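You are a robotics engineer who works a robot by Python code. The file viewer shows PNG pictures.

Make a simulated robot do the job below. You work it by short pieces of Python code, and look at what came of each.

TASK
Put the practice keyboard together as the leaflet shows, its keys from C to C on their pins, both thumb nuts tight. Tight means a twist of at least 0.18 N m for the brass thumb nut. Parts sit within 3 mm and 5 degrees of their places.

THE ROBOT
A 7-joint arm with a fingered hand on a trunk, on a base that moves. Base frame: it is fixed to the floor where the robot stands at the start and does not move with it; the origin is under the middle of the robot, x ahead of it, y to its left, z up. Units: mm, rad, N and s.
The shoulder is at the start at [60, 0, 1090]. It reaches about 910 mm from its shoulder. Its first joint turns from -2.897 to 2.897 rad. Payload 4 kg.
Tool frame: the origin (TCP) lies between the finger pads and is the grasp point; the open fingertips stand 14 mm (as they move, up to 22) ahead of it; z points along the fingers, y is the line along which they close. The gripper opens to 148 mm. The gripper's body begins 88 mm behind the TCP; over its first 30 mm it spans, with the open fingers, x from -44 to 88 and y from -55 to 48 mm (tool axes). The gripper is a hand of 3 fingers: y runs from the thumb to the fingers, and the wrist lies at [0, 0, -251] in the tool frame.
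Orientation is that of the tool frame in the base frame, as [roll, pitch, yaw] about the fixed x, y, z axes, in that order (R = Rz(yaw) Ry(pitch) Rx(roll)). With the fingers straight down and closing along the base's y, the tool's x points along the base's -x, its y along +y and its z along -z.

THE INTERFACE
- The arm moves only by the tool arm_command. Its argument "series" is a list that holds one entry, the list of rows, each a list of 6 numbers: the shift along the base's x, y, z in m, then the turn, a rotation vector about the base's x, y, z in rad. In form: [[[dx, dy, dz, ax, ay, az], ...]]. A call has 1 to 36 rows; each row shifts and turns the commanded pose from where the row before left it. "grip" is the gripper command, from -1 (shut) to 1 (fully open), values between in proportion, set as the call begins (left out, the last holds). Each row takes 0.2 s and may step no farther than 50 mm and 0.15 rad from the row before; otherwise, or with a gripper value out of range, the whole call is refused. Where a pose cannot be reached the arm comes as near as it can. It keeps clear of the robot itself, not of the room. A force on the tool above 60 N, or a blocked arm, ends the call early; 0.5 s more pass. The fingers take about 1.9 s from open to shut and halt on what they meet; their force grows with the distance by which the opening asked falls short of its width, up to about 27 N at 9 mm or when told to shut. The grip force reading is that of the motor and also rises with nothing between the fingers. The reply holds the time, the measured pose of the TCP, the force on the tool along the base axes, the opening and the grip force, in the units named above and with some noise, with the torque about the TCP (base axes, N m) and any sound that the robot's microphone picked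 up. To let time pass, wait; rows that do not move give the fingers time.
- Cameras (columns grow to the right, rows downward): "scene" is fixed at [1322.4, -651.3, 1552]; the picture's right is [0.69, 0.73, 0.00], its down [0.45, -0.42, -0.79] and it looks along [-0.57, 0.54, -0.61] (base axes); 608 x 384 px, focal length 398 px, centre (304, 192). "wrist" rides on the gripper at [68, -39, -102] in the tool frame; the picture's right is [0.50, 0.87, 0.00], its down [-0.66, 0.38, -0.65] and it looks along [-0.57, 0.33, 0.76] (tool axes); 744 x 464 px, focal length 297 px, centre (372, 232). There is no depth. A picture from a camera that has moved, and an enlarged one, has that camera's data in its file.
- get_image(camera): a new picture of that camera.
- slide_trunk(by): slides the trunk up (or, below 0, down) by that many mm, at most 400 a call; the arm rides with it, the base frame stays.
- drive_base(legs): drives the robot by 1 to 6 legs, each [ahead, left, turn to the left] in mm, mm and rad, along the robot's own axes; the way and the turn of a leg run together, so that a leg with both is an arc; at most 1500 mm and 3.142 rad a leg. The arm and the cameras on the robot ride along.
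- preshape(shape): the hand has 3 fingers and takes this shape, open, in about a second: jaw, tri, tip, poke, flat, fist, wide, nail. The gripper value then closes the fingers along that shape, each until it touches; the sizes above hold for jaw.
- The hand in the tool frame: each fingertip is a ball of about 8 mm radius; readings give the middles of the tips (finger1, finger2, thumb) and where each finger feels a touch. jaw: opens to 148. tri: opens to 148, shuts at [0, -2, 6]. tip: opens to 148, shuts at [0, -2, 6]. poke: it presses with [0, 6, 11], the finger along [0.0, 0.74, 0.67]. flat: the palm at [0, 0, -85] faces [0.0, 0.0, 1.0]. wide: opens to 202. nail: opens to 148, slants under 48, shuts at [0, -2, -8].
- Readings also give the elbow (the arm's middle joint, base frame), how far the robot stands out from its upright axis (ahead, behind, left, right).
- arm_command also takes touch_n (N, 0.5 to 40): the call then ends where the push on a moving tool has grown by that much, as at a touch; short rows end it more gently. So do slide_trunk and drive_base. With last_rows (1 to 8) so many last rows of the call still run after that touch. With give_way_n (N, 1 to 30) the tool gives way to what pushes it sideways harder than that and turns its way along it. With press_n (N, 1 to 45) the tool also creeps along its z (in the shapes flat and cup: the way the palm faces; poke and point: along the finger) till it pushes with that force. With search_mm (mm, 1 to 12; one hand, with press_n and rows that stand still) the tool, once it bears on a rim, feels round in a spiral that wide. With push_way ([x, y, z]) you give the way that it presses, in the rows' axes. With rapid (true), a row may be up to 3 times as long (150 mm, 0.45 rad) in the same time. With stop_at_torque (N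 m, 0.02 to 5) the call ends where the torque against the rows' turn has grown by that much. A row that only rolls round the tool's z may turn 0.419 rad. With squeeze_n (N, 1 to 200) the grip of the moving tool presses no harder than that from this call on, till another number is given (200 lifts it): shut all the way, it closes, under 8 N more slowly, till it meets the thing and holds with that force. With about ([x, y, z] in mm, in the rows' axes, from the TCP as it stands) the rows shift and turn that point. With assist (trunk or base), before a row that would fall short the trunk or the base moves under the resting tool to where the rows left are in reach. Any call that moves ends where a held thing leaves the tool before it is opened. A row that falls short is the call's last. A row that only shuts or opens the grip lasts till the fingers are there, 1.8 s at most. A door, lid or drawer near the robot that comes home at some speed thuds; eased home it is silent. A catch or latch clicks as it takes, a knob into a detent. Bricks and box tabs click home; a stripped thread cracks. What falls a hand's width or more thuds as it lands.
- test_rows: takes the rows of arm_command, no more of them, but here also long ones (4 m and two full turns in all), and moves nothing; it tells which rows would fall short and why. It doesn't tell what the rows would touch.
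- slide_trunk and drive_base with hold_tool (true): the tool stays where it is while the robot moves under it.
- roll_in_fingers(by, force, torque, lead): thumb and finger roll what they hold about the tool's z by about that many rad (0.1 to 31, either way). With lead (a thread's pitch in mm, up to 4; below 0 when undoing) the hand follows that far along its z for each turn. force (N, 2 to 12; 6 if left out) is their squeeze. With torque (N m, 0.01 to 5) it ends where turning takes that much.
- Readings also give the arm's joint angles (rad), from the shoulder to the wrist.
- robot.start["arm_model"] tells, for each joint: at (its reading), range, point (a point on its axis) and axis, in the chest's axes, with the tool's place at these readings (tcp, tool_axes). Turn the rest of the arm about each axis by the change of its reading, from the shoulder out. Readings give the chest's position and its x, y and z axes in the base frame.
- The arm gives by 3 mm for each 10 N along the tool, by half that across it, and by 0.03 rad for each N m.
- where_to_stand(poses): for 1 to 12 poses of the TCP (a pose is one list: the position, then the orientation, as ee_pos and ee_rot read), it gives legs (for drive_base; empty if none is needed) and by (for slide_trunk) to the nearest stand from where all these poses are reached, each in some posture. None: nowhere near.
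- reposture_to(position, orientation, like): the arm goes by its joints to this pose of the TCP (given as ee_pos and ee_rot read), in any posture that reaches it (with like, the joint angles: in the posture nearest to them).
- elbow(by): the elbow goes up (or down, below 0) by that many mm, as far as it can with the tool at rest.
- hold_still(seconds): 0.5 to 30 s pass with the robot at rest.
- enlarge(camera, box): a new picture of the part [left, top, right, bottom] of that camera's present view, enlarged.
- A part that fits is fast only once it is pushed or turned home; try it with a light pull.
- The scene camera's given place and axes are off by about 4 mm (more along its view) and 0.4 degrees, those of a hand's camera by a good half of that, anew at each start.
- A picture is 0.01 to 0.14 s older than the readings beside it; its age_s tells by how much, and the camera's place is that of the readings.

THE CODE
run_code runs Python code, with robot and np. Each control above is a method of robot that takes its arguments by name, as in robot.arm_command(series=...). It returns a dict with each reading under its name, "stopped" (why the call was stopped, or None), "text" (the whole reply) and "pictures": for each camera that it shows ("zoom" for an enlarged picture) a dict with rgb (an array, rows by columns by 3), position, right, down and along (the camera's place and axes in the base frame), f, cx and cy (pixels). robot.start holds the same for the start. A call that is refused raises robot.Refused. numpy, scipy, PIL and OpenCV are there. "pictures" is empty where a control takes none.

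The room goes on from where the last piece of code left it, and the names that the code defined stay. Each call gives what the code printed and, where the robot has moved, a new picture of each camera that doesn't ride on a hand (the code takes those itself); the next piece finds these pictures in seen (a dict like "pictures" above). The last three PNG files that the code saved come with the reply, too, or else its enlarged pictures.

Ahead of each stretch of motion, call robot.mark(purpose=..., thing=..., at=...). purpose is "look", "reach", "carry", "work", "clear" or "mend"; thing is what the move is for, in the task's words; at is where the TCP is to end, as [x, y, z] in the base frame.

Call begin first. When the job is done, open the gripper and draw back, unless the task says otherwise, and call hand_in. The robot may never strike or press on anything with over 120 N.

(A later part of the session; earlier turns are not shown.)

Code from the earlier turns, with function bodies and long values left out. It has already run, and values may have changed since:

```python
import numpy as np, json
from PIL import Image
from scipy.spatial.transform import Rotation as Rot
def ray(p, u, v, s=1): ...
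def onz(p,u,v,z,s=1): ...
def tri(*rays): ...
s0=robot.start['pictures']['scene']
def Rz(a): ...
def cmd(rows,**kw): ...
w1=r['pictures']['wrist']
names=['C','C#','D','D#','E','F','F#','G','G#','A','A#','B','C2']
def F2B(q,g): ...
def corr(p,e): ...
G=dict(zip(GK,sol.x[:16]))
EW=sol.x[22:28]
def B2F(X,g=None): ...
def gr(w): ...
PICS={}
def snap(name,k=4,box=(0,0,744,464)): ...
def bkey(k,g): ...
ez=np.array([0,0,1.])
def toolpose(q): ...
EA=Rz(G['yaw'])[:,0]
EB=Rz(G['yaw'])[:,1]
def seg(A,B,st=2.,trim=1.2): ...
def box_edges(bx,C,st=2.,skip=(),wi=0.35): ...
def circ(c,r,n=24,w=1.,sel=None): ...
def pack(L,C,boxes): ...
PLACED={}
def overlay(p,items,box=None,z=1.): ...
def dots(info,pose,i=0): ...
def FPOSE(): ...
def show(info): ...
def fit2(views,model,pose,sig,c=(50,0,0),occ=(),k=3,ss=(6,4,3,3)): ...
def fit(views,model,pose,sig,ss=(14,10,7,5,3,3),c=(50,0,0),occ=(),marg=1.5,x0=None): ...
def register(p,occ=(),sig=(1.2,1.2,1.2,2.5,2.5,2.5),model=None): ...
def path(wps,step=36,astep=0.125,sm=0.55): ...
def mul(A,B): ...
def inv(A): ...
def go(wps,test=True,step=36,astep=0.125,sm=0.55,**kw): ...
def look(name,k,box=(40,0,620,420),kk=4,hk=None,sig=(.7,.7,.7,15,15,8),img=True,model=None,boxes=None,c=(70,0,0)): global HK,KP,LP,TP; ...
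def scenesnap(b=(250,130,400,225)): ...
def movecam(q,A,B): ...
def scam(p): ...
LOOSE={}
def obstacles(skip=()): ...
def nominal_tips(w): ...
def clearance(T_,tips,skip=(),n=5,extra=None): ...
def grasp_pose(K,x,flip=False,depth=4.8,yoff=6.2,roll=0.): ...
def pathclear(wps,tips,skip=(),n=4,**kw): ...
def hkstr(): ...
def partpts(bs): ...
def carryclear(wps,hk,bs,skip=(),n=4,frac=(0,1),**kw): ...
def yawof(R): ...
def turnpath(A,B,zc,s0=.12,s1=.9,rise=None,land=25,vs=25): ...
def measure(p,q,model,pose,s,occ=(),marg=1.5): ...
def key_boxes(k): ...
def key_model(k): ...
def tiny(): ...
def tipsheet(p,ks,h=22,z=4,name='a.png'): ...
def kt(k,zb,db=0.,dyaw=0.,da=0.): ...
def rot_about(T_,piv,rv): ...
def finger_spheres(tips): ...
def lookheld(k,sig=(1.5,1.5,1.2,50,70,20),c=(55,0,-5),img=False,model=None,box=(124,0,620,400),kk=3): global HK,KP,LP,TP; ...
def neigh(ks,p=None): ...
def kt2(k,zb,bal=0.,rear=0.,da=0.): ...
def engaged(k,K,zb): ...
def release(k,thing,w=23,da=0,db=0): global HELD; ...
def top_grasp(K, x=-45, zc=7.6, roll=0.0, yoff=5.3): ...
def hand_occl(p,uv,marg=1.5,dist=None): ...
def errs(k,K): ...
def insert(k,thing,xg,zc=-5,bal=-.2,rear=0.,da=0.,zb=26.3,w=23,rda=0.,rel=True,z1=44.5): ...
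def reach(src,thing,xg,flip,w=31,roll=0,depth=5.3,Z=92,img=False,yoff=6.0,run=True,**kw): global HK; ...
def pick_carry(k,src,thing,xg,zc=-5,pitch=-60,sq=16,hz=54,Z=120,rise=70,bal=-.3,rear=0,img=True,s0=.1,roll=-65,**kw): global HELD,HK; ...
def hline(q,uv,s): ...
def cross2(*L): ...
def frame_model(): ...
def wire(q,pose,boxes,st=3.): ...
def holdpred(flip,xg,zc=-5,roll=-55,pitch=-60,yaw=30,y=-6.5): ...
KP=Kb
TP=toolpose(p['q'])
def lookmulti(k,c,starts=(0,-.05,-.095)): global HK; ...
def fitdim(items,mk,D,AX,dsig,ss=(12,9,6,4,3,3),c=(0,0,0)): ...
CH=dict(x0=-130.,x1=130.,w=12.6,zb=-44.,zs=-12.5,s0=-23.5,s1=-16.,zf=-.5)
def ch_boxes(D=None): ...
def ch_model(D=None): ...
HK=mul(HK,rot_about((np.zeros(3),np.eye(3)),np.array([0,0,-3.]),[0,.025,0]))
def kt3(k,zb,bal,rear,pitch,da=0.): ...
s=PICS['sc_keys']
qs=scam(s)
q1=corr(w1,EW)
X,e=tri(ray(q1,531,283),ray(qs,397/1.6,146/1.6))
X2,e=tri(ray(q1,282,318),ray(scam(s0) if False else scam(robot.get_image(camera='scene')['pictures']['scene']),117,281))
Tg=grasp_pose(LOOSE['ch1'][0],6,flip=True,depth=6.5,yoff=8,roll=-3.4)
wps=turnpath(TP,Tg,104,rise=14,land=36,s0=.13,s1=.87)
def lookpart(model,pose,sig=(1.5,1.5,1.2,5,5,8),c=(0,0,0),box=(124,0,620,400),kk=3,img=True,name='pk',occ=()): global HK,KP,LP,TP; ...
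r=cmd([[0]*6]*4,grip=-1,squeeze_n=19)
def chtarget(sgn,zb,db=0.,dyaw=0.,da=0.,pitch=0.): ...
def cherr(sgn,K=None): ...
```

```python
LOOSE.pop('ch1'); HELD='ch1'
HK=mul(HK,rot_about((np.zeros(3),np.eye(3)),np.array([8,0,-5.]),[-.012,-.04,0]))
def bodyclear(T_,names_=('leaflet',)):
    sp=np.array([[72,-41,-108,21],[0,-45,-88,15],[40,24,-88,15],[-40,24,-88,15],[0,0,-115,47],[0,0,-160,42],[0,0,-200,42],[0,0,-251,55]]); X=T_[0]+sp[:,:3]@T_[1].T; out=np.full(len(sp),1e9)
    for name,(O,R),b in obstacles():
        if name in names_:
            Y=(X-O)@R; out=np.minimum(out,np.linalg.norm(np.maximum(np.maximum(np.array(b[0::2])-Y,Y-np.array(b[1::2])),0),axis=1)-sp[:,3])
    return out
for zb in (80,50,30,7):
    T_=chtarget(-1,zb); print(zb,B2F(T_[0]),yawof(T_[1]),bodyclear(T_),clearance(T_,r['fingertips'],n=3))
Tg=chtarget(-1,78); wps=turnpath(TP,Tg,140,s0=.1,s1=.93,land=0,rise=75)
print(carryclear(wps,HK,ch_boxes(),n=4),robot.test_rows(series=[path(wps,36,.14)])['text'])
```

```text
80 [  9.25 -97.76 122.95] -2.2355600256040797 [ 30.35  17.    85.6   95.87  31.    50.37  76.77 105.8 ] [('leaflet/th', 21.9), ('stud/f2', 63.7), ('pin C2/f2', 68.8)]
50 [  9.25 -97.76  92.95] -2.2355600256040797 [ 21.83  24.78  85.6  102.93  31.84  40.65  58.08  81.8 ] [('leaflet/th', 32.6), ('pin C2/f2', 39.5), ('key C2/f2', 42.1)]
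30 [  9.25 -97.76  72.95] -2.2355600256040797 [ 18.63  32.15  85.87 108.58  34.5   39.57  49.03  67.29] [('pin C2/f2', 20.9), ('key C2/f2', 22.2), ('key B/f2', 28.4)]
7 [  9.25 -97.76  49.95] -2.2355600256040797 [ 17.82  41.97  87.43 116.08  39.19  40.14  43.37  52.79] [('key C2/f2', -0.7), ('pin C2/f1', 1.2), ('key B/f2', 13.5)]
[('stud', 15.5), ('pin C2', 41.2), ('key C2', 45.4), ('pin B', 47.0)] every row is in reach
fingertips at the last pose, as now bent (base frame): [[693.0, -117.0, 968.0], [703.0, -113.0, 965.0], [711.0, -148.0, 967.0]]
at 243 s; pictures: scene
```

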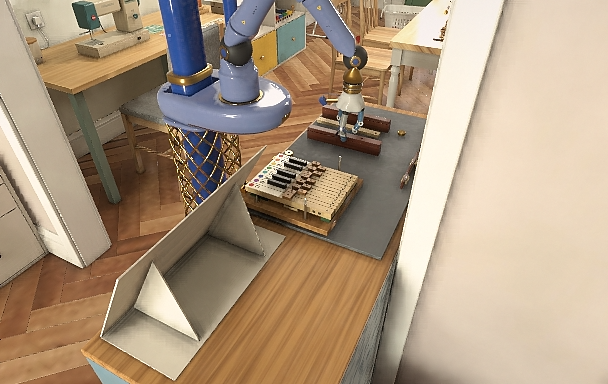

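```python
robot.mark(purpose='carry',thing='cheek',at=list(chtarget(-1,7)[0]))
r=go(wps,step=36,astep=.14); print(r['fingertips'])
def lookch(sgn,sig=(.7,.7,.7,12,15,10),img=True,box=(124,0,620,400)):
    look('h','ch',sig=sig,c=(8,0,-5),box=box,img=img,model=ch_model(),boxes=ch_boxes()); print(hkstr())
    if not img: tiny()
    return cherr(sgn)
st,dw,rot=lookch(-1,sig=(1.5,1.5,1.2,25,45,20))
```

```text
t 247.3 pos [702.7, -121.1, 970.8] rot [-3.069, -0.042, -2.852] F [-1.0, -0.7, -1.4] M [0.03, -0.01, 0.02] w 23.1 gf 18.9 stop None
   rows 17 joints [0.867, 0.805, 0.265, 1.145, -0.293, 1.215, -2.105]
[[6.2, 6.8, 3.1], [-3.1, 6.9, 4.4], [-0.9, -28.0, 6.2]]
part  x [  0.81   0.08  -0.25  52.2   -1.36 -11.06] sd [0.24 0.05 0.3  1.35 3.09 0.42] n 253 med 0.07 inl 0.91 0.85
frame x [-0.83 -0.56  0.59  0.48  1.64 -1.48] sd [0.33 0.34 0.5  1.65 1.58 0.97] n 104 med 0.40 inl 0.94 0.35
in hand [  8.05 -11.1    0.39] [-125.98  -45.34  -27.43]
stud [-1.29  2.   77.58] dowel [-1.28  3.94 77.28] front [ 4.53 77.19] rear [ 1.16 77.71] rot [ 53.2   -2.46 -13.08]
at 247 s; pictures: scene, a.png
```

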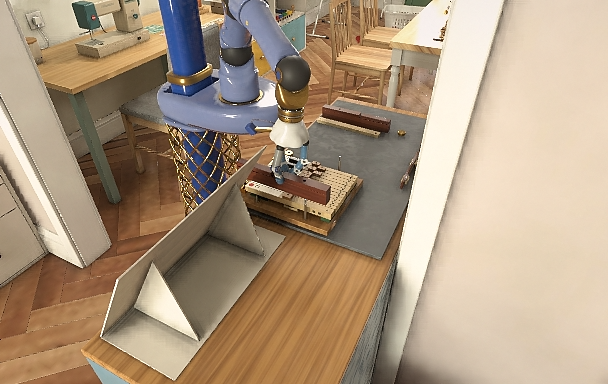

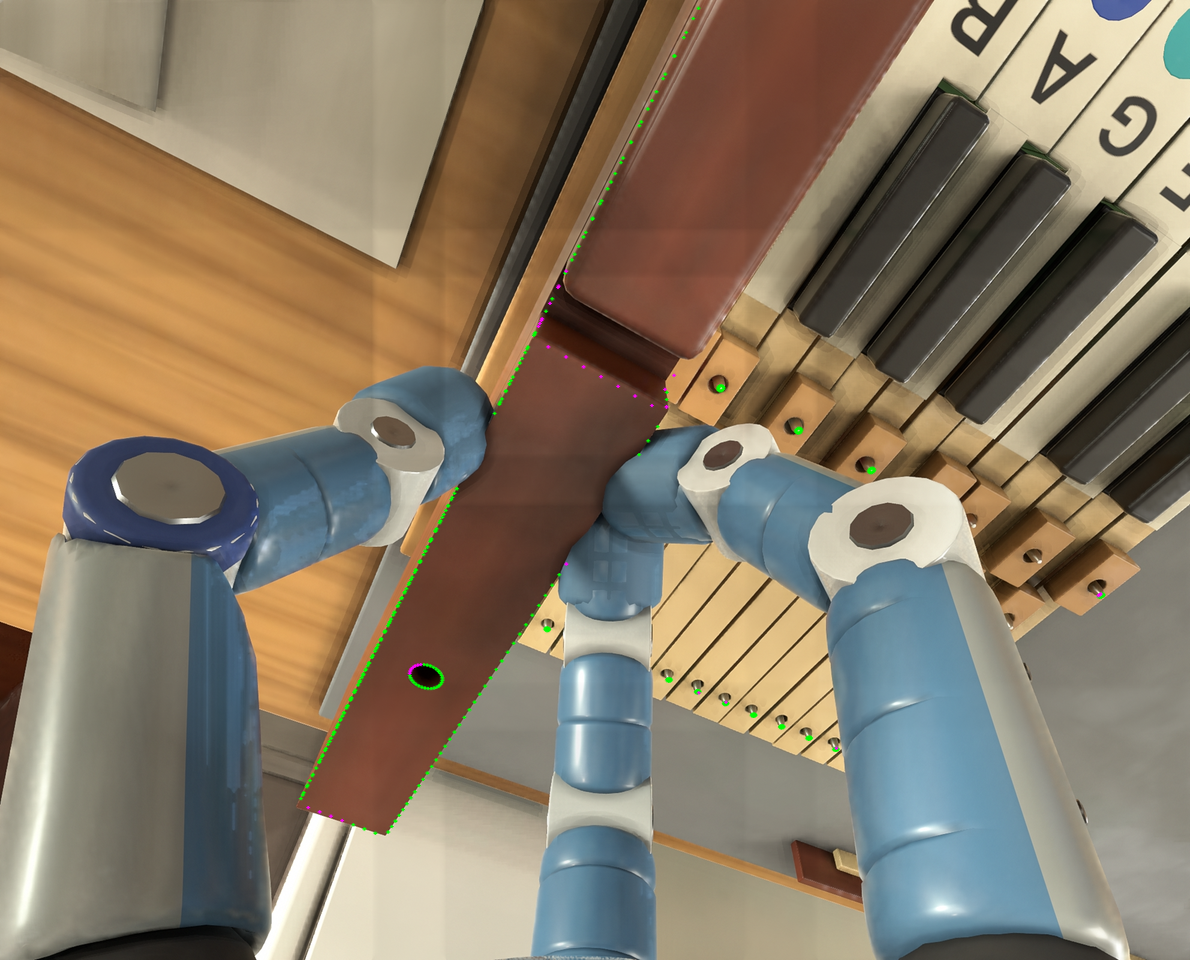

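```python
def scenereg(box=(235,125,375,235),occ=()):
    s=scenesnap(box); qs=scam(s)
    Fn,i=fit([(s,qs)],frame_model(),FPOSE(),(2,2,.5,.7,.7,5),ss=(8,6,4,3),c=(0,0,0),occ=occ); print('scene frame',show(i))
    s['q']=movecam(qs,Fn,FPOSE()); s['q0']=qs; s['i']=i; s['Fn']=Fn; return s
def joint(model,boxes,sig,c,s=None,img=True,box=(235,125,375,235),reg=True,z=1.7):
    global KP,HK,SP
    s=s or scenereg(box,occ=[(KP,boxes)]); SP=s; qs=s['q'] if reg else s['q0']
    K1,i1=fit2([(s,qs)],model,KP,sig,c=c); print('scene only',show(i1))
    K2,i2=fit([(LP,LP['q']),(s,qs)],model,K1,sig,ss=(5,4,3,3),c=c); print('both',show(i2))
    KP=K2; HK=mul(inv(TP),KP); print(hkstr())
    if img: Image.fromarray(overlay(s,dots(i2,K2,1)+dots(s['i'],s['Fn']),None,z)).save('b.png')
    else: tiny()
    return K1,K2
K1,K2=joint(ch_model(),ch_boxes(),(1,1,1,40,8,6),(8,0,-5)); cherr(-1,K1); cherr(-1,K2)
```

```text
scene frame x [-0.28  0.13  0.2   0.16 -0.15  0.41] sd [0.25 0.54 0.43 0.68 0.68 1.39] n 286 med 0.46 inl 0.83
scene only x [ -1.44   0.     0.02 -53.42  -0.7    0.65] sd [0.36 0.59 0.57 5.73 2.86 2.97] n 339 med 0.20 inl 0.94
both x [ 0.61 -0.34  0.48 -6.08 -2.19 -1.41] sd [0.08 0.03 0.09 1.23 1.12 0.42] n 586 med 0.38 inl 0.90
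in hand [  8.91 -11.19  -0.04] [-66.55 -49.   -25.17]
stud [-2.72 -0.02 77.58] dowel [-2.71  1.82 77.17] front [ 2.38 77.04] rear [-0.82 77.76] rot [ -0.23  -2.83 -12.51]
stud [-2.04 -0.69 78.19] dowel [-2.03  1.37 77.45] front [ 1.98 77.22] rear [-1.58 78.51] rot [ -6.32  -4.98 -13.92]
at 247 s; pictures: b.png
```

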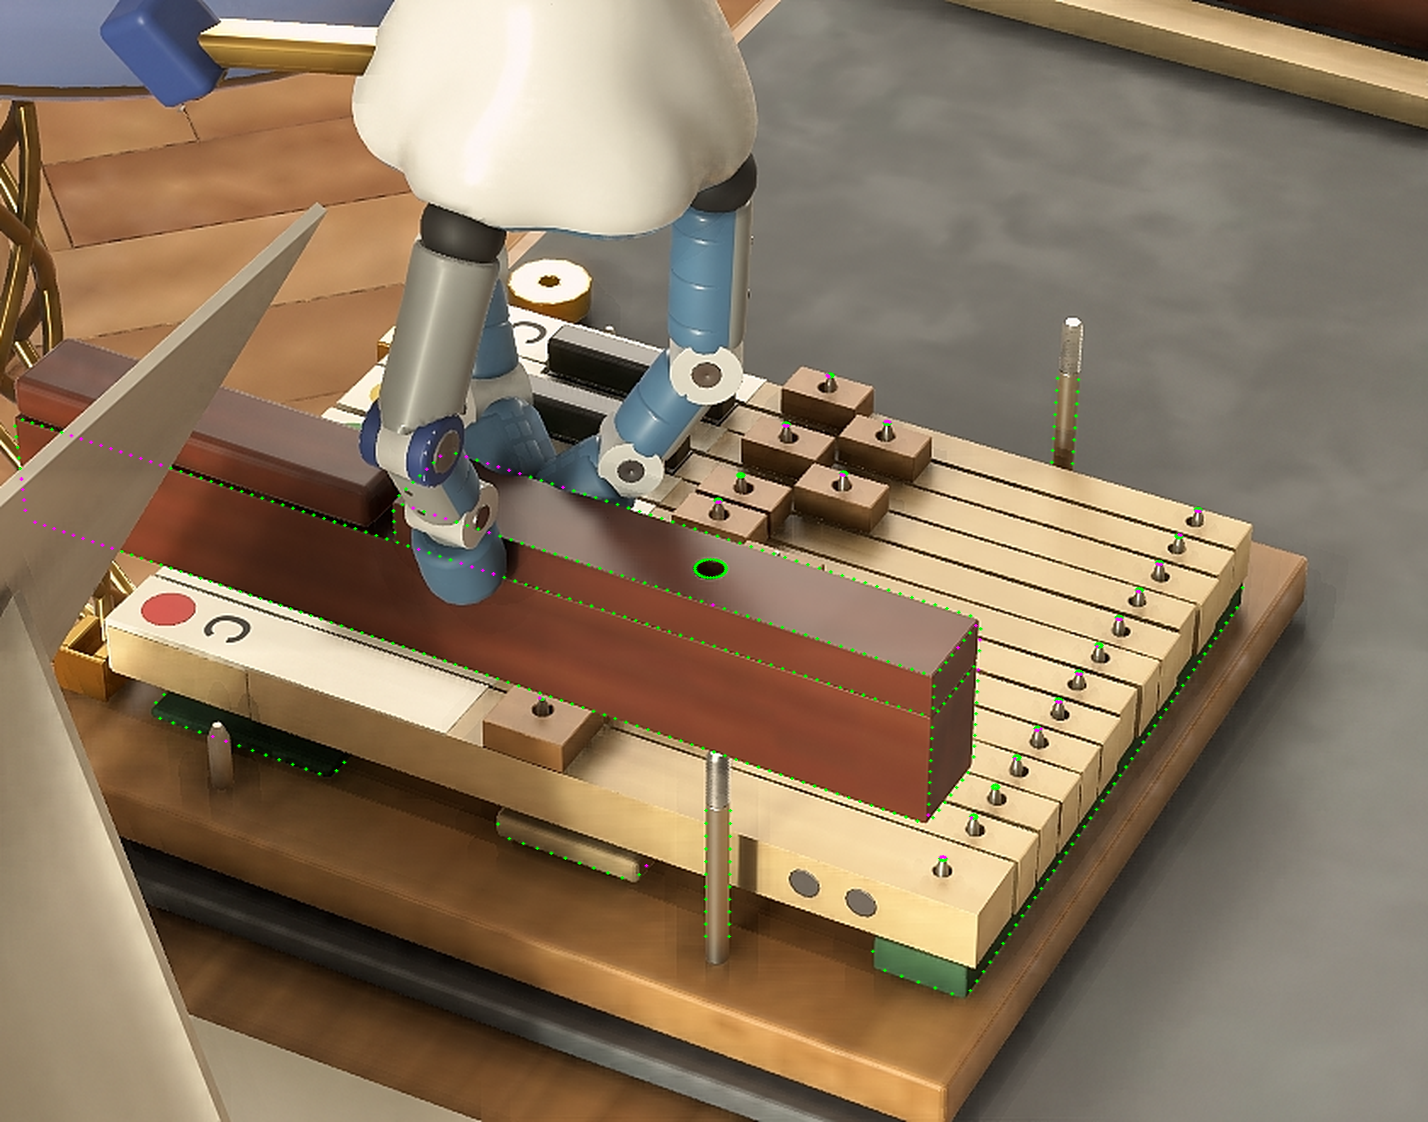

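```python
def ch_model(D=None):
    B=ch_boxes(D)
    def f(C):
        L=box_edges(B[0],C,st=3.,wi=.4)+box_edges(B[1],C,st=3.,wi=.4,skip=[(2,0)])+[circ((65,0,0),3.7,32,2.)]
        P,T_,W,I=pack(L,C,B)
        if abs(C[1])-CH['w']<.16*(C[2]+22): m=(P[:,2]>-.01)|(np.abs(P[:,1])<CH['w']-.01); P,T_,W,I=P[m],T_[m],W[m],I[m]   # side seen edge-on: use the top only
        return P,T_,W,I
    return f
r=go([TP,chtarget(-1,73),chtarget(-1,70)],step=5,astep=.04)
lookch(-1,sig=(.5,.5,.5,4,8,8),img=False)
K1,K2=joint(ch_model(),ch_boxes(),(1,1,1,15,8,6),(8,0,-5),img=False); cherr(-1,K1); st,dw,rot=cherr(-1,K2)
```

```text
t 248.1 pos [705.6, -121.0, 962.7] rot [-3.07, -0.042, -2.832] F [0.0, -0.2, -1.2] M [0.04, -0.02, -0.01] w 23.1 gf 18.8 stop None
   rows 3 joints [0.866, 0.824, 0.267, 1.134, -0.298, 1.206, -2.121]
part  x [-0.06  0.01  0.22 -0.08  0.5   1.14] sd [0.2  0.07 0.26 3.81 2.07 0.98] n 127 med 0.08 inl 0.97 0.9
frame x [-1.07  0.5   1.11  1.58  0.86  0.13] sd [0.33 0.32 0.5  1.64 1.56 0.99] n 94 med 0.44 inl 0.95 0.36
in hand [  8.98 -11.2   -0.26] [-66.43 -48.53 -26.33]
stud [ 1.15 -0.85 70.04] dowel [ 1.15 -1.54 69.21] front [-1.75 68.96] rear [-0.55 70.41] rot [-4.32 -5.64  4.31]
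scene frame x [-0.32  0.19  0.2   0.12 -0.14  0.44] sd [0.25 0.55 0.44 0.68 0.68 1.44] n 277 med 0.45 inl 0.82
scene only x [-0.44  0.52 -0.08  3.36  4.3  -0.74] sd [0.34 0.63 0.55 5.49 3.32 3.64] n 336 med 0.25 inl 0.93
both x [ 0.28 -0.55  0.47 -0.    0.09  0.98] sd [0.08 0.06 0.11 4.64 1.51 1.  ] n 464 med 0.32 inl 0.93
in hand [  9.14 -11.28  -0.67] [-69.72 -44.11 -26.8 ]
stud [ 0.54 -0.24 69.72] dowel [ 0.54 -0.82 69.53] front [-1.   69.47] rear [ 0.01 69.8 ] rot [-0.97 -1.34  3.57]
stud [ 0.82 -0.74 70.19] dowel [ 0.81 -1.47 70.01] front [-1.69 69.95] rear [-0.42 70.26] rot [-0.97 -1.25  4.55]
at 248 s; pictures: scene, t.png
```

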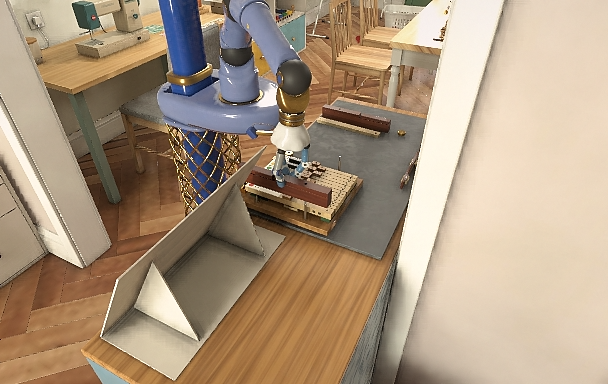

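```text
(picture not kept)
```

```python
r=go([TP,(*chtarget(-1,68.3,db=-.2,da=.3,dyaw=.001),3),(*chtarget(-1,63,db=-.2,da=.3,dyaw=.001),4),chtarget(-1,30,db=-.1,da=.1,dyaw=.001)],step=6,touch_n=6)
lookch(-1,sig=(.7,.7,.7,4,15,10),img=False)
K1,K2=joint(ch_model(),ch_boxes(),(1,1,1,15,8,6),(8,0,-5),img=True); st,dw,rot=cherr(-1,K2)
```

```text
t 250.4 pos [704.5, -121.5, 923.3] rot [-3.074, -0.048, -2.839] F [1.3, 0.4, -1.6] M [0.01, -0.07, 0.01] w 23.1 gf 18.7 stop None
   rows 9 joints [0.864, 0.869, 0.257, 1.175, -0.309, 1.129, -2.103]
part  x [ -0.07   0.04  -0.03  -0.61 -28.95   8.54] sd [0.2  0.08 0.28 3.82 2.22 0.97] n 127 med 0.20 inl 0.98 0.88
frame x [-1.11 -0.5  -2.46 -2.07  2.91 -0.1 ] sd [0.28 0.27 0.49 1.76 1.56 1.14] n 84 med 1.11 inl 0.56 0.35
in hand [  9.34 -11.29  -0.4 ] [-69.32 -73.35 -34.32]
stud [ 1.51  0.96 35.28] dowel [ 1.59 -0.03 31.21] front [-0.33 29.99] rear [ 1.39 37.05] rot [  1.37 -27.17   6.35]
scene frame x [-0.31  0.62  0.11  0.04  0.02 -0.97] sd [0.25 0.55 0.44 0.68 0.68 1.58] n 289 med 0.59 inl 0.80
scene only x [-1.38 -2.47 -2.63 -1.96  3.01  0.3 ] sd [0.36 0.62 0.57 5.59 3.21 3.37] n 349 med 0.34 inl 0.93
both x [-0.2   0.09 -0.14  1.15  2.7   3.25] sd [0.13 0.14 0.16 5.25 2.53 2.49] n 384 med 0.37 inl 0.88
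in hand [ 10.6  -13.55   2.59] [-68.29 -67.78 -38.04]
stud [-0.2  -1.26 32.13] dowel [-0.13 -2.79 28.91] front [-3.25 27.95] rear [-0.6  33.53] rot [  0.5  -21.46   9.9 ]
at 250 s; pictures: scene, t.png, b.png
```

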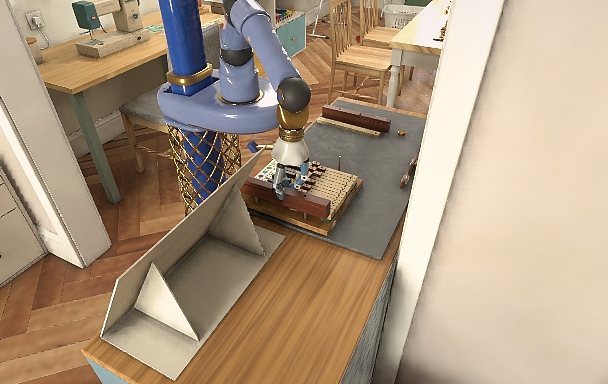

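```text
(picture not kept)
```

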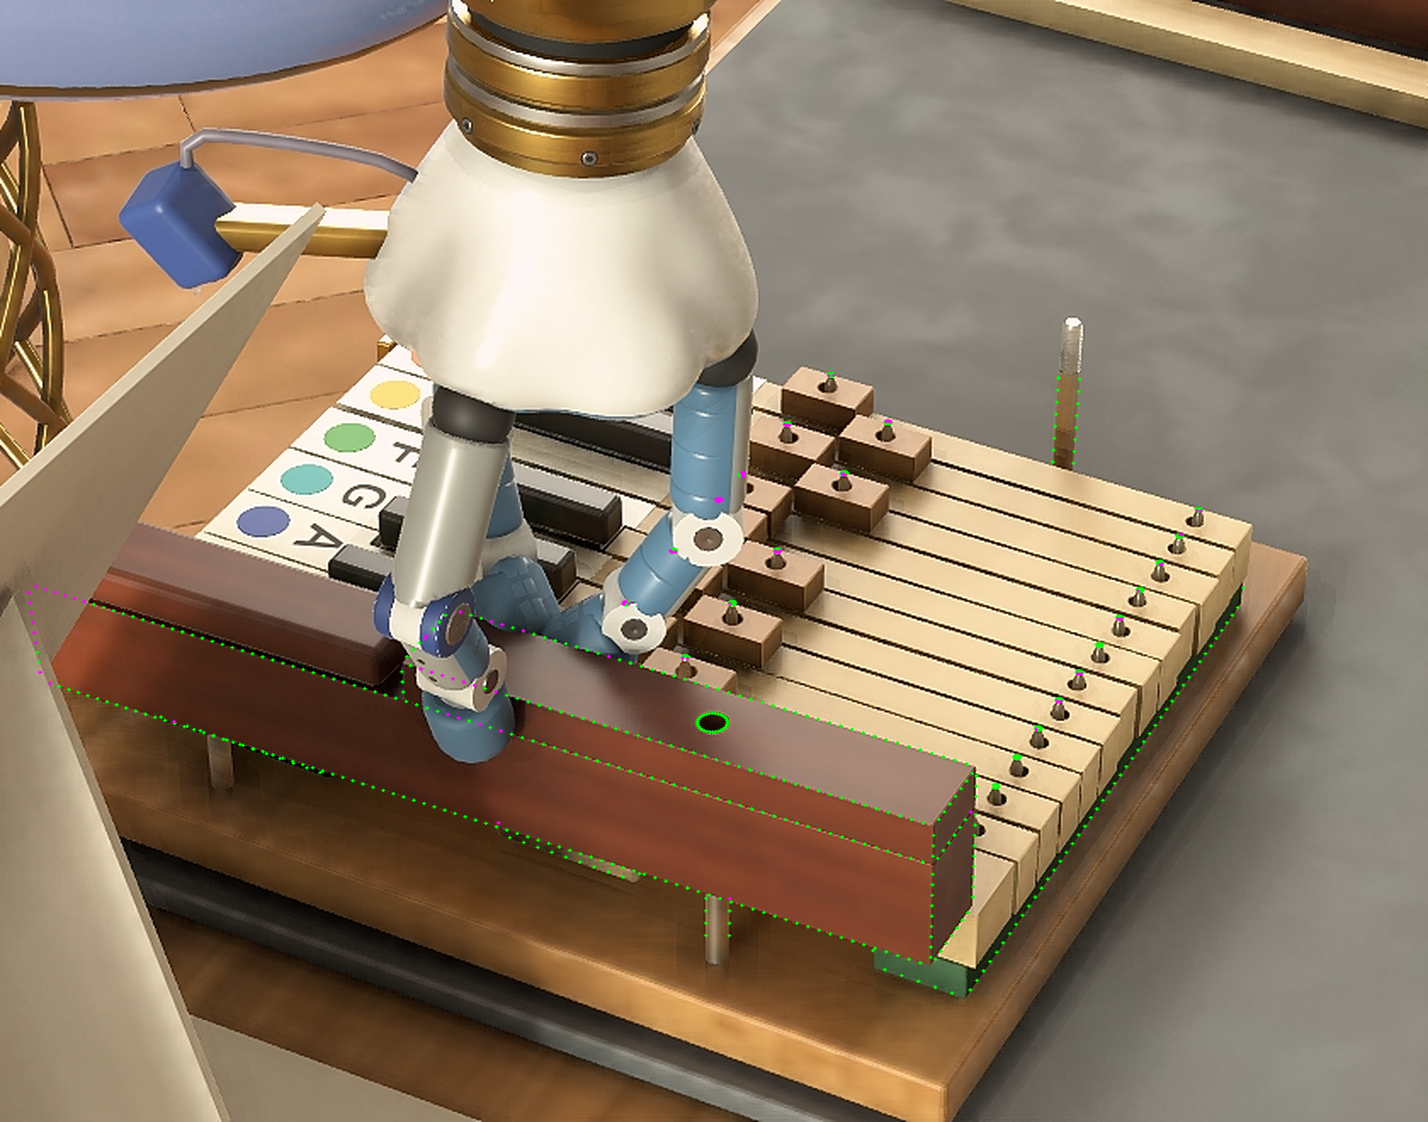

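```python
p=LP; q=corr(p,EW); O,R=FPOSE(); c=R.T@(q['position']-O)
Kraw=mul(toolpose(q),(np.array([9.34,-11.29,-.4]),HK[1]))
for x0 in ([0]*6,[-1,.5,1,1,1,0],[-1,-.5,.5,0,1.5,-1],[0,1,0,0,0,0]):
    Fn,i=fit([(p,q)],frame_model(),FPOSE(),(1,1,1,2,2,2),ss=(6,4,3,3),c=c,occ=[(Kraw,ch_boxes())],x0=x0); print(show(i))
Image.fromarray(overlay(p,dots(i,Fn),(700,200,1984,1300),1.)).save('a.png')
```

```text
x [-0.03  0.04 -0.11  0.06 -0.28  0.4 ] sd [0.33 0.35 0.41 1.53 1.34 1.28] n 81 med 0.79 inl 0.69
x [-1.    0.41  0.78  0.35 -0.33  1.31] sd [0.39 0.37 0.46 1.62 1.58 1.45] n 73 med 1.36 inl 0.59
x [-0.39 -0.2  -0.01 -0.07 -0.58  0.5 ] sd [0.39 0.41 0.4  1.62 1.44 1.43] n 76 med 1.06 inl 0.62
x [-0.    0.67  0.28  0.4   0.77 -0.46] sd [0.34 0.36 0.4  1.53 1.31 1.28] n 77 med 0.52 inl 0.77
at 250 s; pictures: a.png
```

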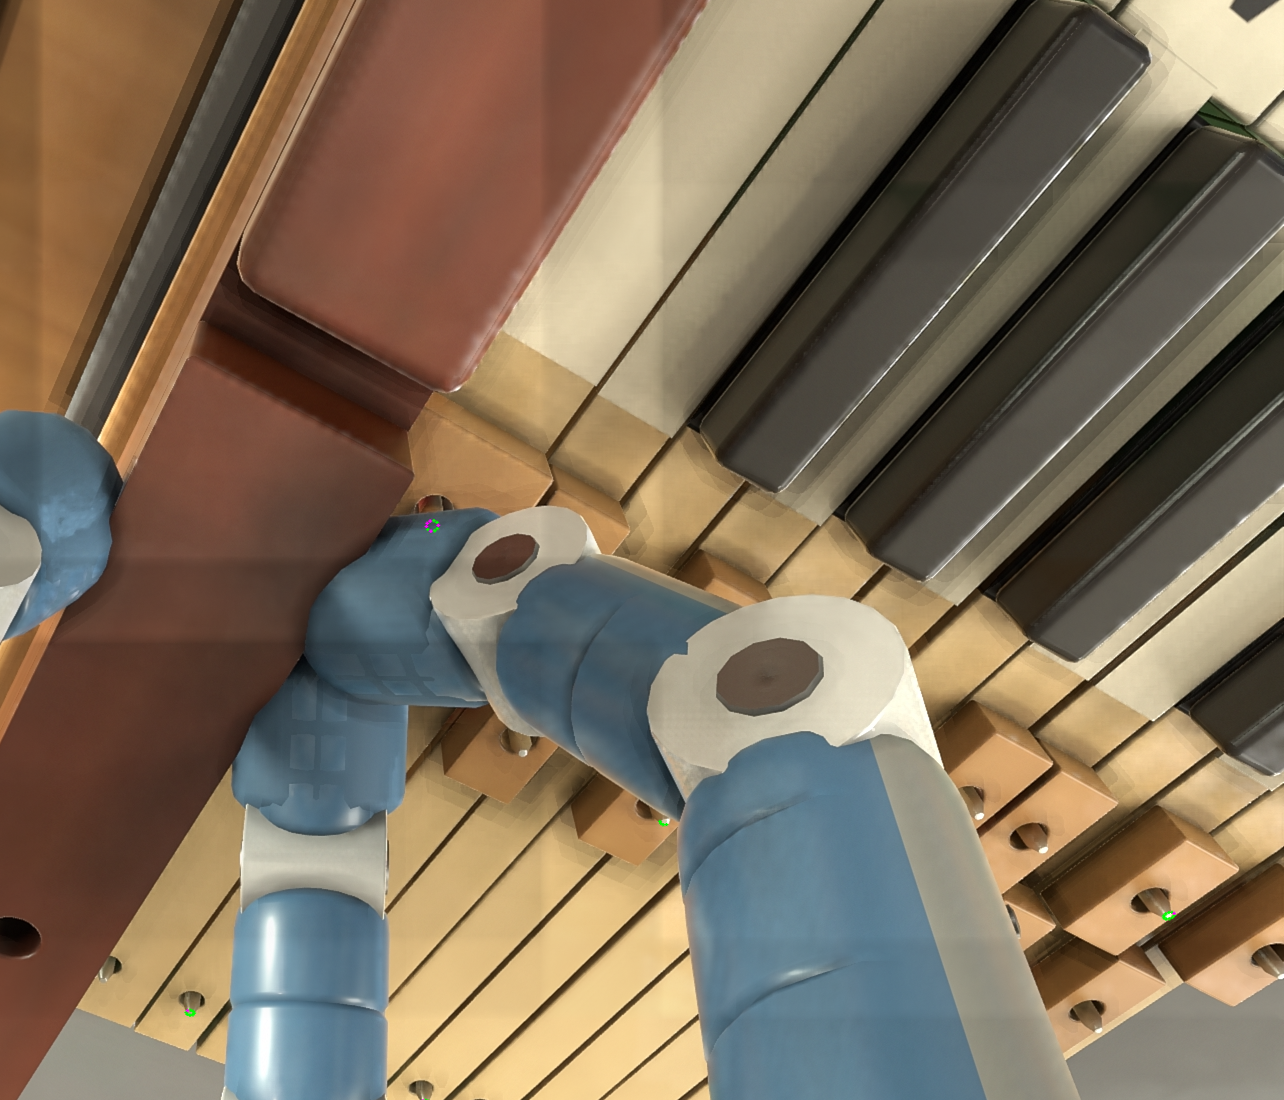

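```python
_fm1=frame_model
KOFF={}
for k in names:
    K=PLACED[k]
    if isinstance(K,tuple):
        b,rr,rot=errs(k,K); xb=25 if '#' in k else 0; KOFF[k]=(float(np.clip(b[0],-.8,.8)),float(np.clip(b[1],-.85,.85)),float(np.clip(rr[1],-.85,.85)))
    else: KOFF[k]=(0,0,0)
print(KOFF)
def keypose_f(k):
    da,bb,rb=KOFF[k]; xb=25 if '#' in k else 0; yw=(rb-bb)/(115-xb); return np.array([da,bkey(k,G)+bb-yw*xb,28.]),Rz(np.degrees(yw))
def frame_model():
    f1=_fm1()
    def f(C):
        P,T_,W,I=f1(C); L=[]; bx=[]
        for k in names:
            O,R=keypose_f(k); B=key_boxes(k); Ck=R.T@(C-O); w=B[0][3]
            l=box_edges(B[1],Ck,st=3.,skip=[(2,0)],wi=0.)
            l.append(seg((130,-w,0),(130,w,0),3.)+(None,))
            if '#' not in k:
                hc=(B[2][2]+B[2][3])/2
                l+=[seg((-23,-w,.4),(-23,w,.4),3.)+(None,),seg((-130,B[2][2],.4),(-130,B[2][3],.4),4.)+(None,),circ((-117,hc,.5),7.45,12)]
            L+=[(O+a@R.T,t@R.T,np.full(len(a),.25) if w_ is None else w_*.25) for a,t,w_ in l]
            bx+=[(b[0]+O[0],b[1]+O[0],b[2]+O[1],b[3]+O[1],b[4]+28,b[5]+28) for b in B]
        P2,T2,W2,I2=pack(L,C,[(b[0]+.6,b[1]-.6,b[2]+.6,b[3]-.6,b[4],b[5]-.3) for b in bx]+[b for k in PLACED if k not in names for b in PLACED[k]]); m=W2>0
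        return np.vstack([P,P2[m]]),np.vstack([T_,T2[m]]),np.r_[W,W2[m]],np.r_[I,I2[m]+2000]
    return f
q2,inf=register(p,occ=[(Kraw,ch_boxes())]); print(show(inf),inf['sc']); TP=toolpose(q2)
Image.fromarray(overlay(p,dots(inf,inf['pose']),(500,0,1984,1400),.85)).save('a.png')
HK=mul(inv(toolpose(q)),Kraw); KP=mul(TP,HK); cherr(-1)
K1,K2=joint(ch_model(),ch_boxes(),(1,1,1,15,8,6),(8,0,-5),s=SP,img=False); cherr(-1,K1); st,dw,rot=cherr(-1,K2)
```

```text
{'C': (0.4184939762180452, -0.4125065533111325, -0.11153551780060411), 'C#': (0.13683925511229944, -0.16684866444722957, 0.6541649977107227), 'D': (0.6631452028706757, -0.6243135837919809, 0.16416493190462234), 'D#': (0.12148180166772349, 0.21183714554172184, 0.8094316622766513), 'E': (0.4468974370862268, 0.35861045702214867, 0.020783948196886115), 'F': (0.38917616548382367, -0.47598635256874644, 0.38106607528976966), 'F#': (0.11920024924372186, -0.2611222074586652, 0.5988682427244552), 'G': (0.647858212093963, -0.7674779386115631, -0.5833430858772832), 'G#': (0.32505985524146297, -0.6410183829542255, 0.01711725085594651), 'A': (0.7501935206710092, -0.4157744386273876, 0.23739085711975605), 'A#': (0.09618810397959976, -0.05789821435086395, 0.8065334857683979), 'B': (0.7184124704309038, 0.34167742709869486, 0.3452325736825088), 'C2': (-0.19918349335247465, 0.296013594377996, 0.43534384337583276)}
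x [ 0.13  0.79  0.28  0.17  0.97 -0.4 ] sd [0.31 0.35 0.41 1.65 1.38 1.24] n 165 med 0.91 inl 0.65 0.4510610650046604
stud [-0.28 -0.44 31.88] dowel [-0.18 -2.01 28.95] front [-2.48 28.07] rear [ 0.24 33.14] rot [ -1.73 -19.51  10.22]
scene only x [-0.34 -0.2  -0.47  0.54 -0.82  1.  ] sd [0.35 0.62 0.57 5.56 3.18 3.35] n 350 med 0.30 inl 0.93
both x [  0.57   0.14   0.2  -12.08  -5.93  -4.59] sd [0.09 0.07 0.12 4.93 1.47 1.03] n 475 med 0.58 inl 0.89
in hand [  9.12 -11.24  -0.09] [-57.02 -74.62 -33.82]
stud [-0.58 -0.56 31.45] dowel [-0.47 -2.28 28.4 ] front [-2.8  27.49] rear [ 0.19 32.77] rot [ -1.19 -20.32  11.23]
stud [ 0.22 -1.14 32.01] dowel [ 0.34 -2.18 28.06] front [-2.5  26.88] rear [-0.69 33.72] rot [-13.19 -26.32   6.52]
at 250 s; pictures: a.png, t.png
```

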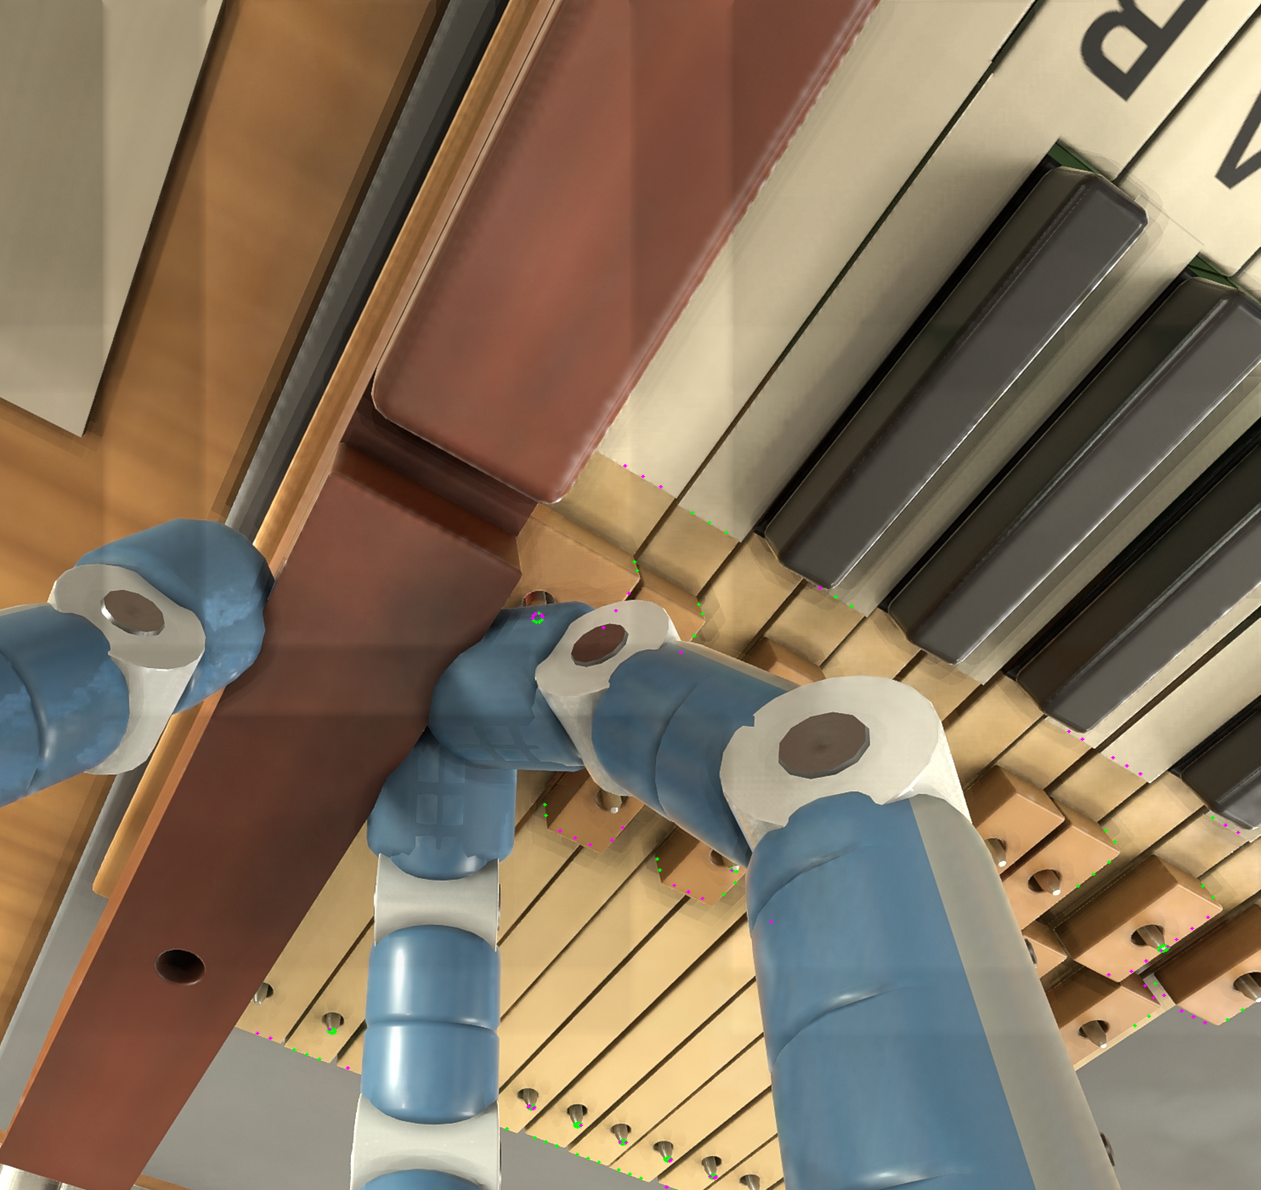

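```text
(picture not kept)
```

```python
KP=mul(TP,mul(inv(toolpose(q)),Kraw)); HK=mul(inv(TP),KP)
HK=mul(HK,rot_about((np.zeros(3),np.eye(3)),np.array([8,0,-5.]),[0,.006,0]))
r=go([TP,(*chtarget(-1,26),4),(*chtarget(-1,21),4),chtarget(-1,7.5)],step=5,astep=.02,touch_n=6); print(r['touch'])
lookch(-1,sig=(.7,.7,.7,4,15,10),img=False)
K1,K2=joint(ch_model(),ch_boxes(),(1,1,1,15,8,6),(8,0,-5),img=True); cherr(-1,K1); st,dw,rot=cherr(-1,K2)
```

```text
t 251.6 pos [704.8, -122.1, 920.3] rot [-3.071, -0.057, -2.847] F [0.1, 0.7, -1.4] M [0.0, 0.01, 0.02] w 23.7 gf 18.7 stop stopped in row 4: the force on the tool changed by as much as was asked; the commanded pose now lies on the row's line, as far along as the tool got
   rows 7 joints [0.857, 0.876, 0.25, 1.169, -0.312, 1.131, -2.089]
[None, None, [-0.3, -23.2, 5.6]]
part  x [ -0.02  -0.14   0.07  -0.27 -13.92  -2.11] sd [0.19 0.07 0.28 3.82 2.24 0.96] n 127 med 0.15 inl 0.98 0.88
frame x [-0.62  0.97  0.34  1.39  1.61 -0.85] sd [0.25 0.29 0.35 1.41 1.29 1.1 ] n 183 med 0.76 inl 0.74 0.46
in hand [  9.39 -11.42  -0.39] [-68.24 -75.64 -35.65]
stud [-0.09 -1.02 28.91] dowel [ 0.   -0.99 25.96] front [-0.99 25.07] rear [-1.03 30.19] rot [ -2.76 -19.73  -0.32]
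scene frame x [-0.31  0.47  0.18  0.07  0.   -0.17] sd [0.24 0.53 0.41 0.68 0.66 1.51] n 517 med 0.46 inl 0.79
scene only x [-0.07 -0.13 -0.6   0.86 -1.29  1.69] sd [0.35 0.62 0.57 5.6  3.11 3.24] n 351 med 0.36 inl 0.91
both x [ 0.29  0.12  0.13 -6.33 -1.94 -1.54] sd [0.08 0.07 0.11 4.8  1.34 0.99] n 478 med 0.51 inl 0.92
in hand [  9.14 -11.35   0.09] [-62.83 -78.97 -35.47]
stud [-0.09 -1.02 28.38] dowel [-0.   -1.25 25.24] front [-1.32 24.29] rear [-0.92 29.74] rot [ -1.91 -21.02   1.38]
stud [ 0.27 -1.23 28.63] dowel [ 0.37 -1.23 25.19] front [-1.23 24.16] rear [-1.23 30.12] rot [ -8.23 -22.97  -0.23]
at 252 s; pictures: scene, t.png, b.png
```

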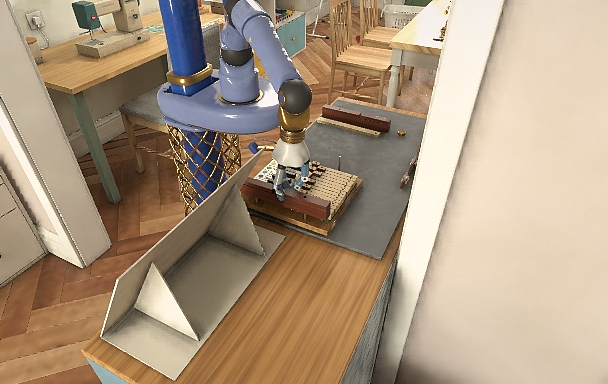

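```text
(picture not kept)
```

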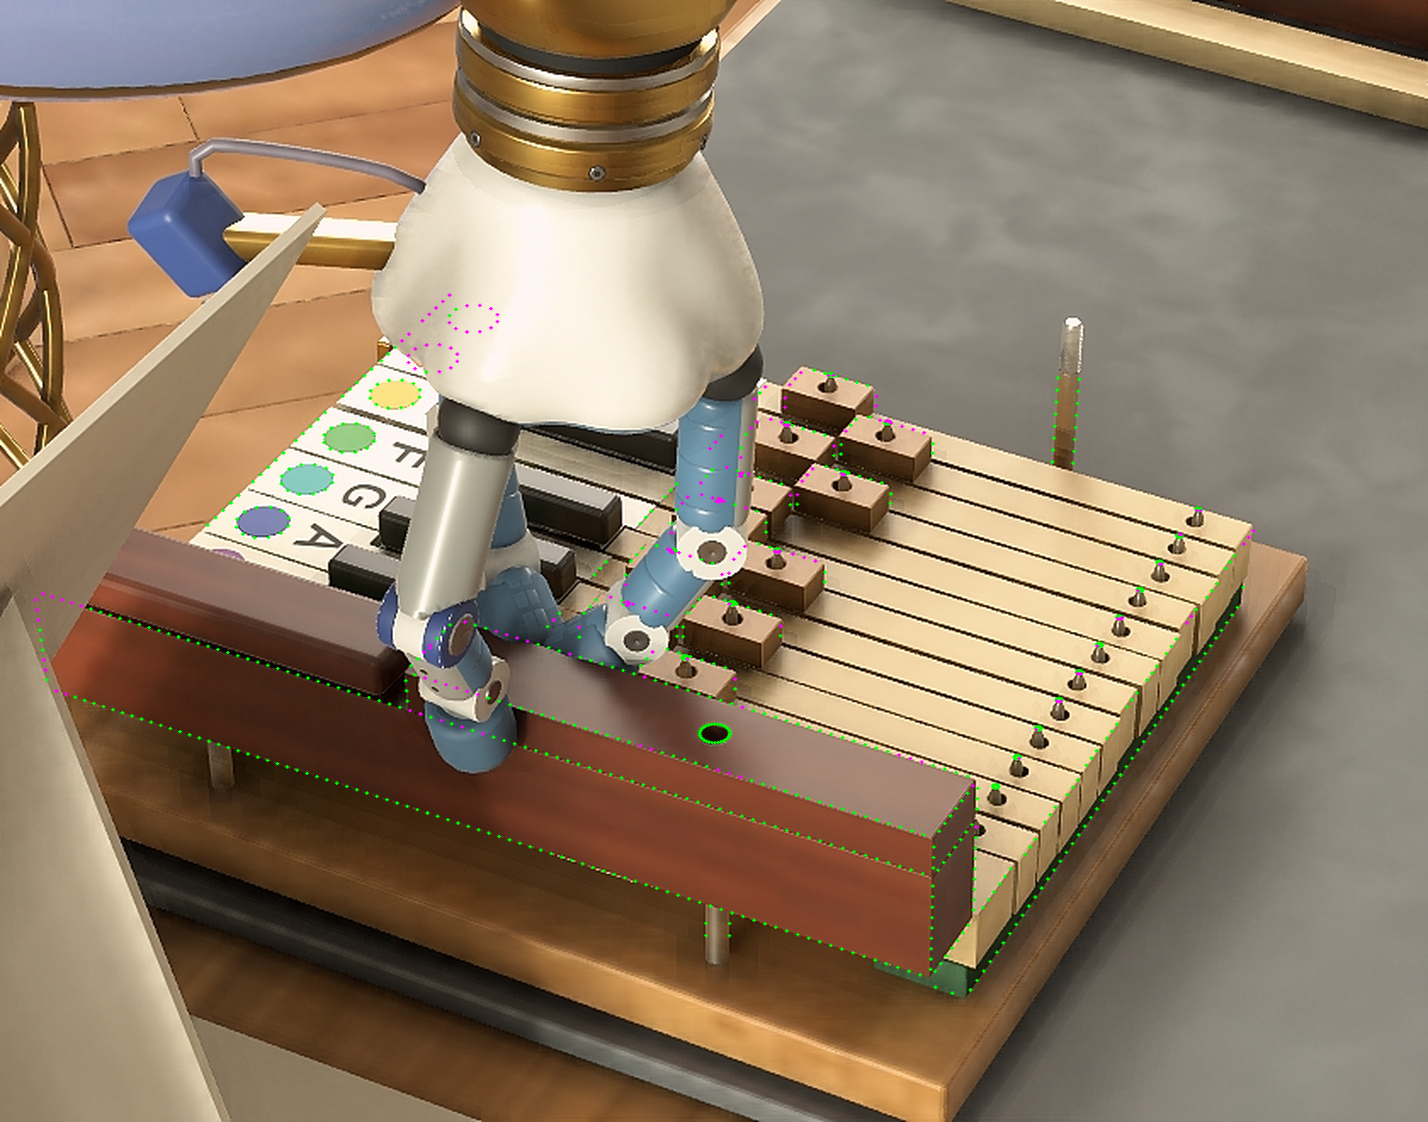

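```python
gp=TP[0]+TP[1]@[1,-11,5]
def tl(ang,da,db,dz):
    T_=rot_about(TP,gp,EB*ang); return T_[0]+EA*da+EB*db+ez*dz,T_[1]
robot.mark(purpose='work',thing='cheek',at=list(TP[0]-ez*20))
wps=[TP,tl(.10,.4,.6,0),tl(.13,.4,.6,-4),tl(.13,.4,.6,-19.5)]
r=go(wps,step=4,astep=.06,touch_n=6); print(r['touch'])
HKb=HK; best=None
p=snap('h',4,(124,0,620,400)); q=corr(p,EW)
for dp in (-.13,-.09,-.05):
    hk=mul(HKb,rot_about((np.zeros(3),np.eye(3)),np.array([8,0,-5.]),[0,dp,0]))
    K,ik=fit2([(p,q)],ch_model(),mul(toolpose(q),hk),(.7,.7,.7,4,20,10),c=(8,0,-5))
    if best is None or ik['sc']>best[0]: best=(ik['sc'],mul(inv(toolpose(q)),K))
HK=best[1]
lookch(-1,sig=(.7,.7,.7,4,15,10),img=False)
K1,K2=joint(ch_model(),ch_boxes(),(1,1,1,15,8,6),(8,0,-5),img=True); cherr(-1,K1); st,dw,rot=cherr(-1,K2)
```

```text
t 253.6 pos [706.0, -120.6, 900.0] rot [-3.068, -0.192, -2.847] F [1.1, 0.3, -1.4] M [0.02, -0.04, -0.02] w 23.7 gf 19.3 stop None
   rows 8 joints [0.777, 1.0, 0.206, 0.998, -0.36, 1.29, -2.066]
[None, None, [0.2, -22.9, 6.7]]
part  x [-0.02 -0.    0.02  0.24 -0.04 -0.06] sd [0.17 0.08 0.3  3.85 2.4  1.02] n 123 med 0.11 inl 0.93 0.75
frame x [ 0.28  0.49 -0.7   0.32  1.4   0.2 ] sd [0.25 0.26 0.31 1.36 1.22 1.08] n 176 med 1.06 inl 0.70 0.48
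in hand [  9.62 -11.3    0.8 ] [ -64.95 -163.24  -31.8 ]
stud [-0.51  0.41  6.38] dowel [-0.34  0.4  10.88] front [ 0.4  12.24] rear [0.42 4.43] rot [-3.99 29.89 -0.13]
scene frame x [-0.3   0.35  0.12  0.09 -0.04 -0.29] sd [0.24 0.52 0.41 0.68 0.66 1.51] n 536 med 0.52 inl 0.75
scene only x [-0.2  -0.04  0.21 -2.55 -0.75 -1.98] sd [0.32 0.62 0.61 5.52 3.38 3.33] n 355 med 0.32 inl 0.87
both x [-0.02 -0.01  0.05 -1.68  1.41  1.87] sd [0.09 0.07 0.12 4.55 1.36 0.95] n 478 med 0.26 inl 0.88
in hand [  9.88 -11.35   0.58] [ -60.73 -162.63  -31.36]
stud [-0.67  0.16  6.64] dowel [-0.51  0.45 11.03] front [ 0.53 12.34] rear [0.03 4.74] rot [-6.57 29.14 -2.08]
stud [-0.75  0.19  6.61] dowel [-0.58  0.2  11.21] front [ 0.2  12.59] rear [0.19 4.61] rot [-8.22 30.56 -0.19]
at 254 s; pictures: scene, t.png, b.png
```

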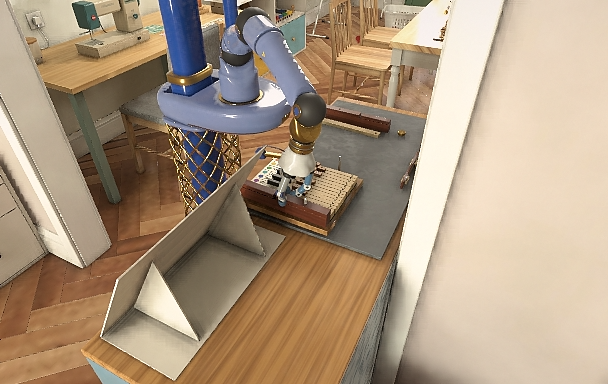

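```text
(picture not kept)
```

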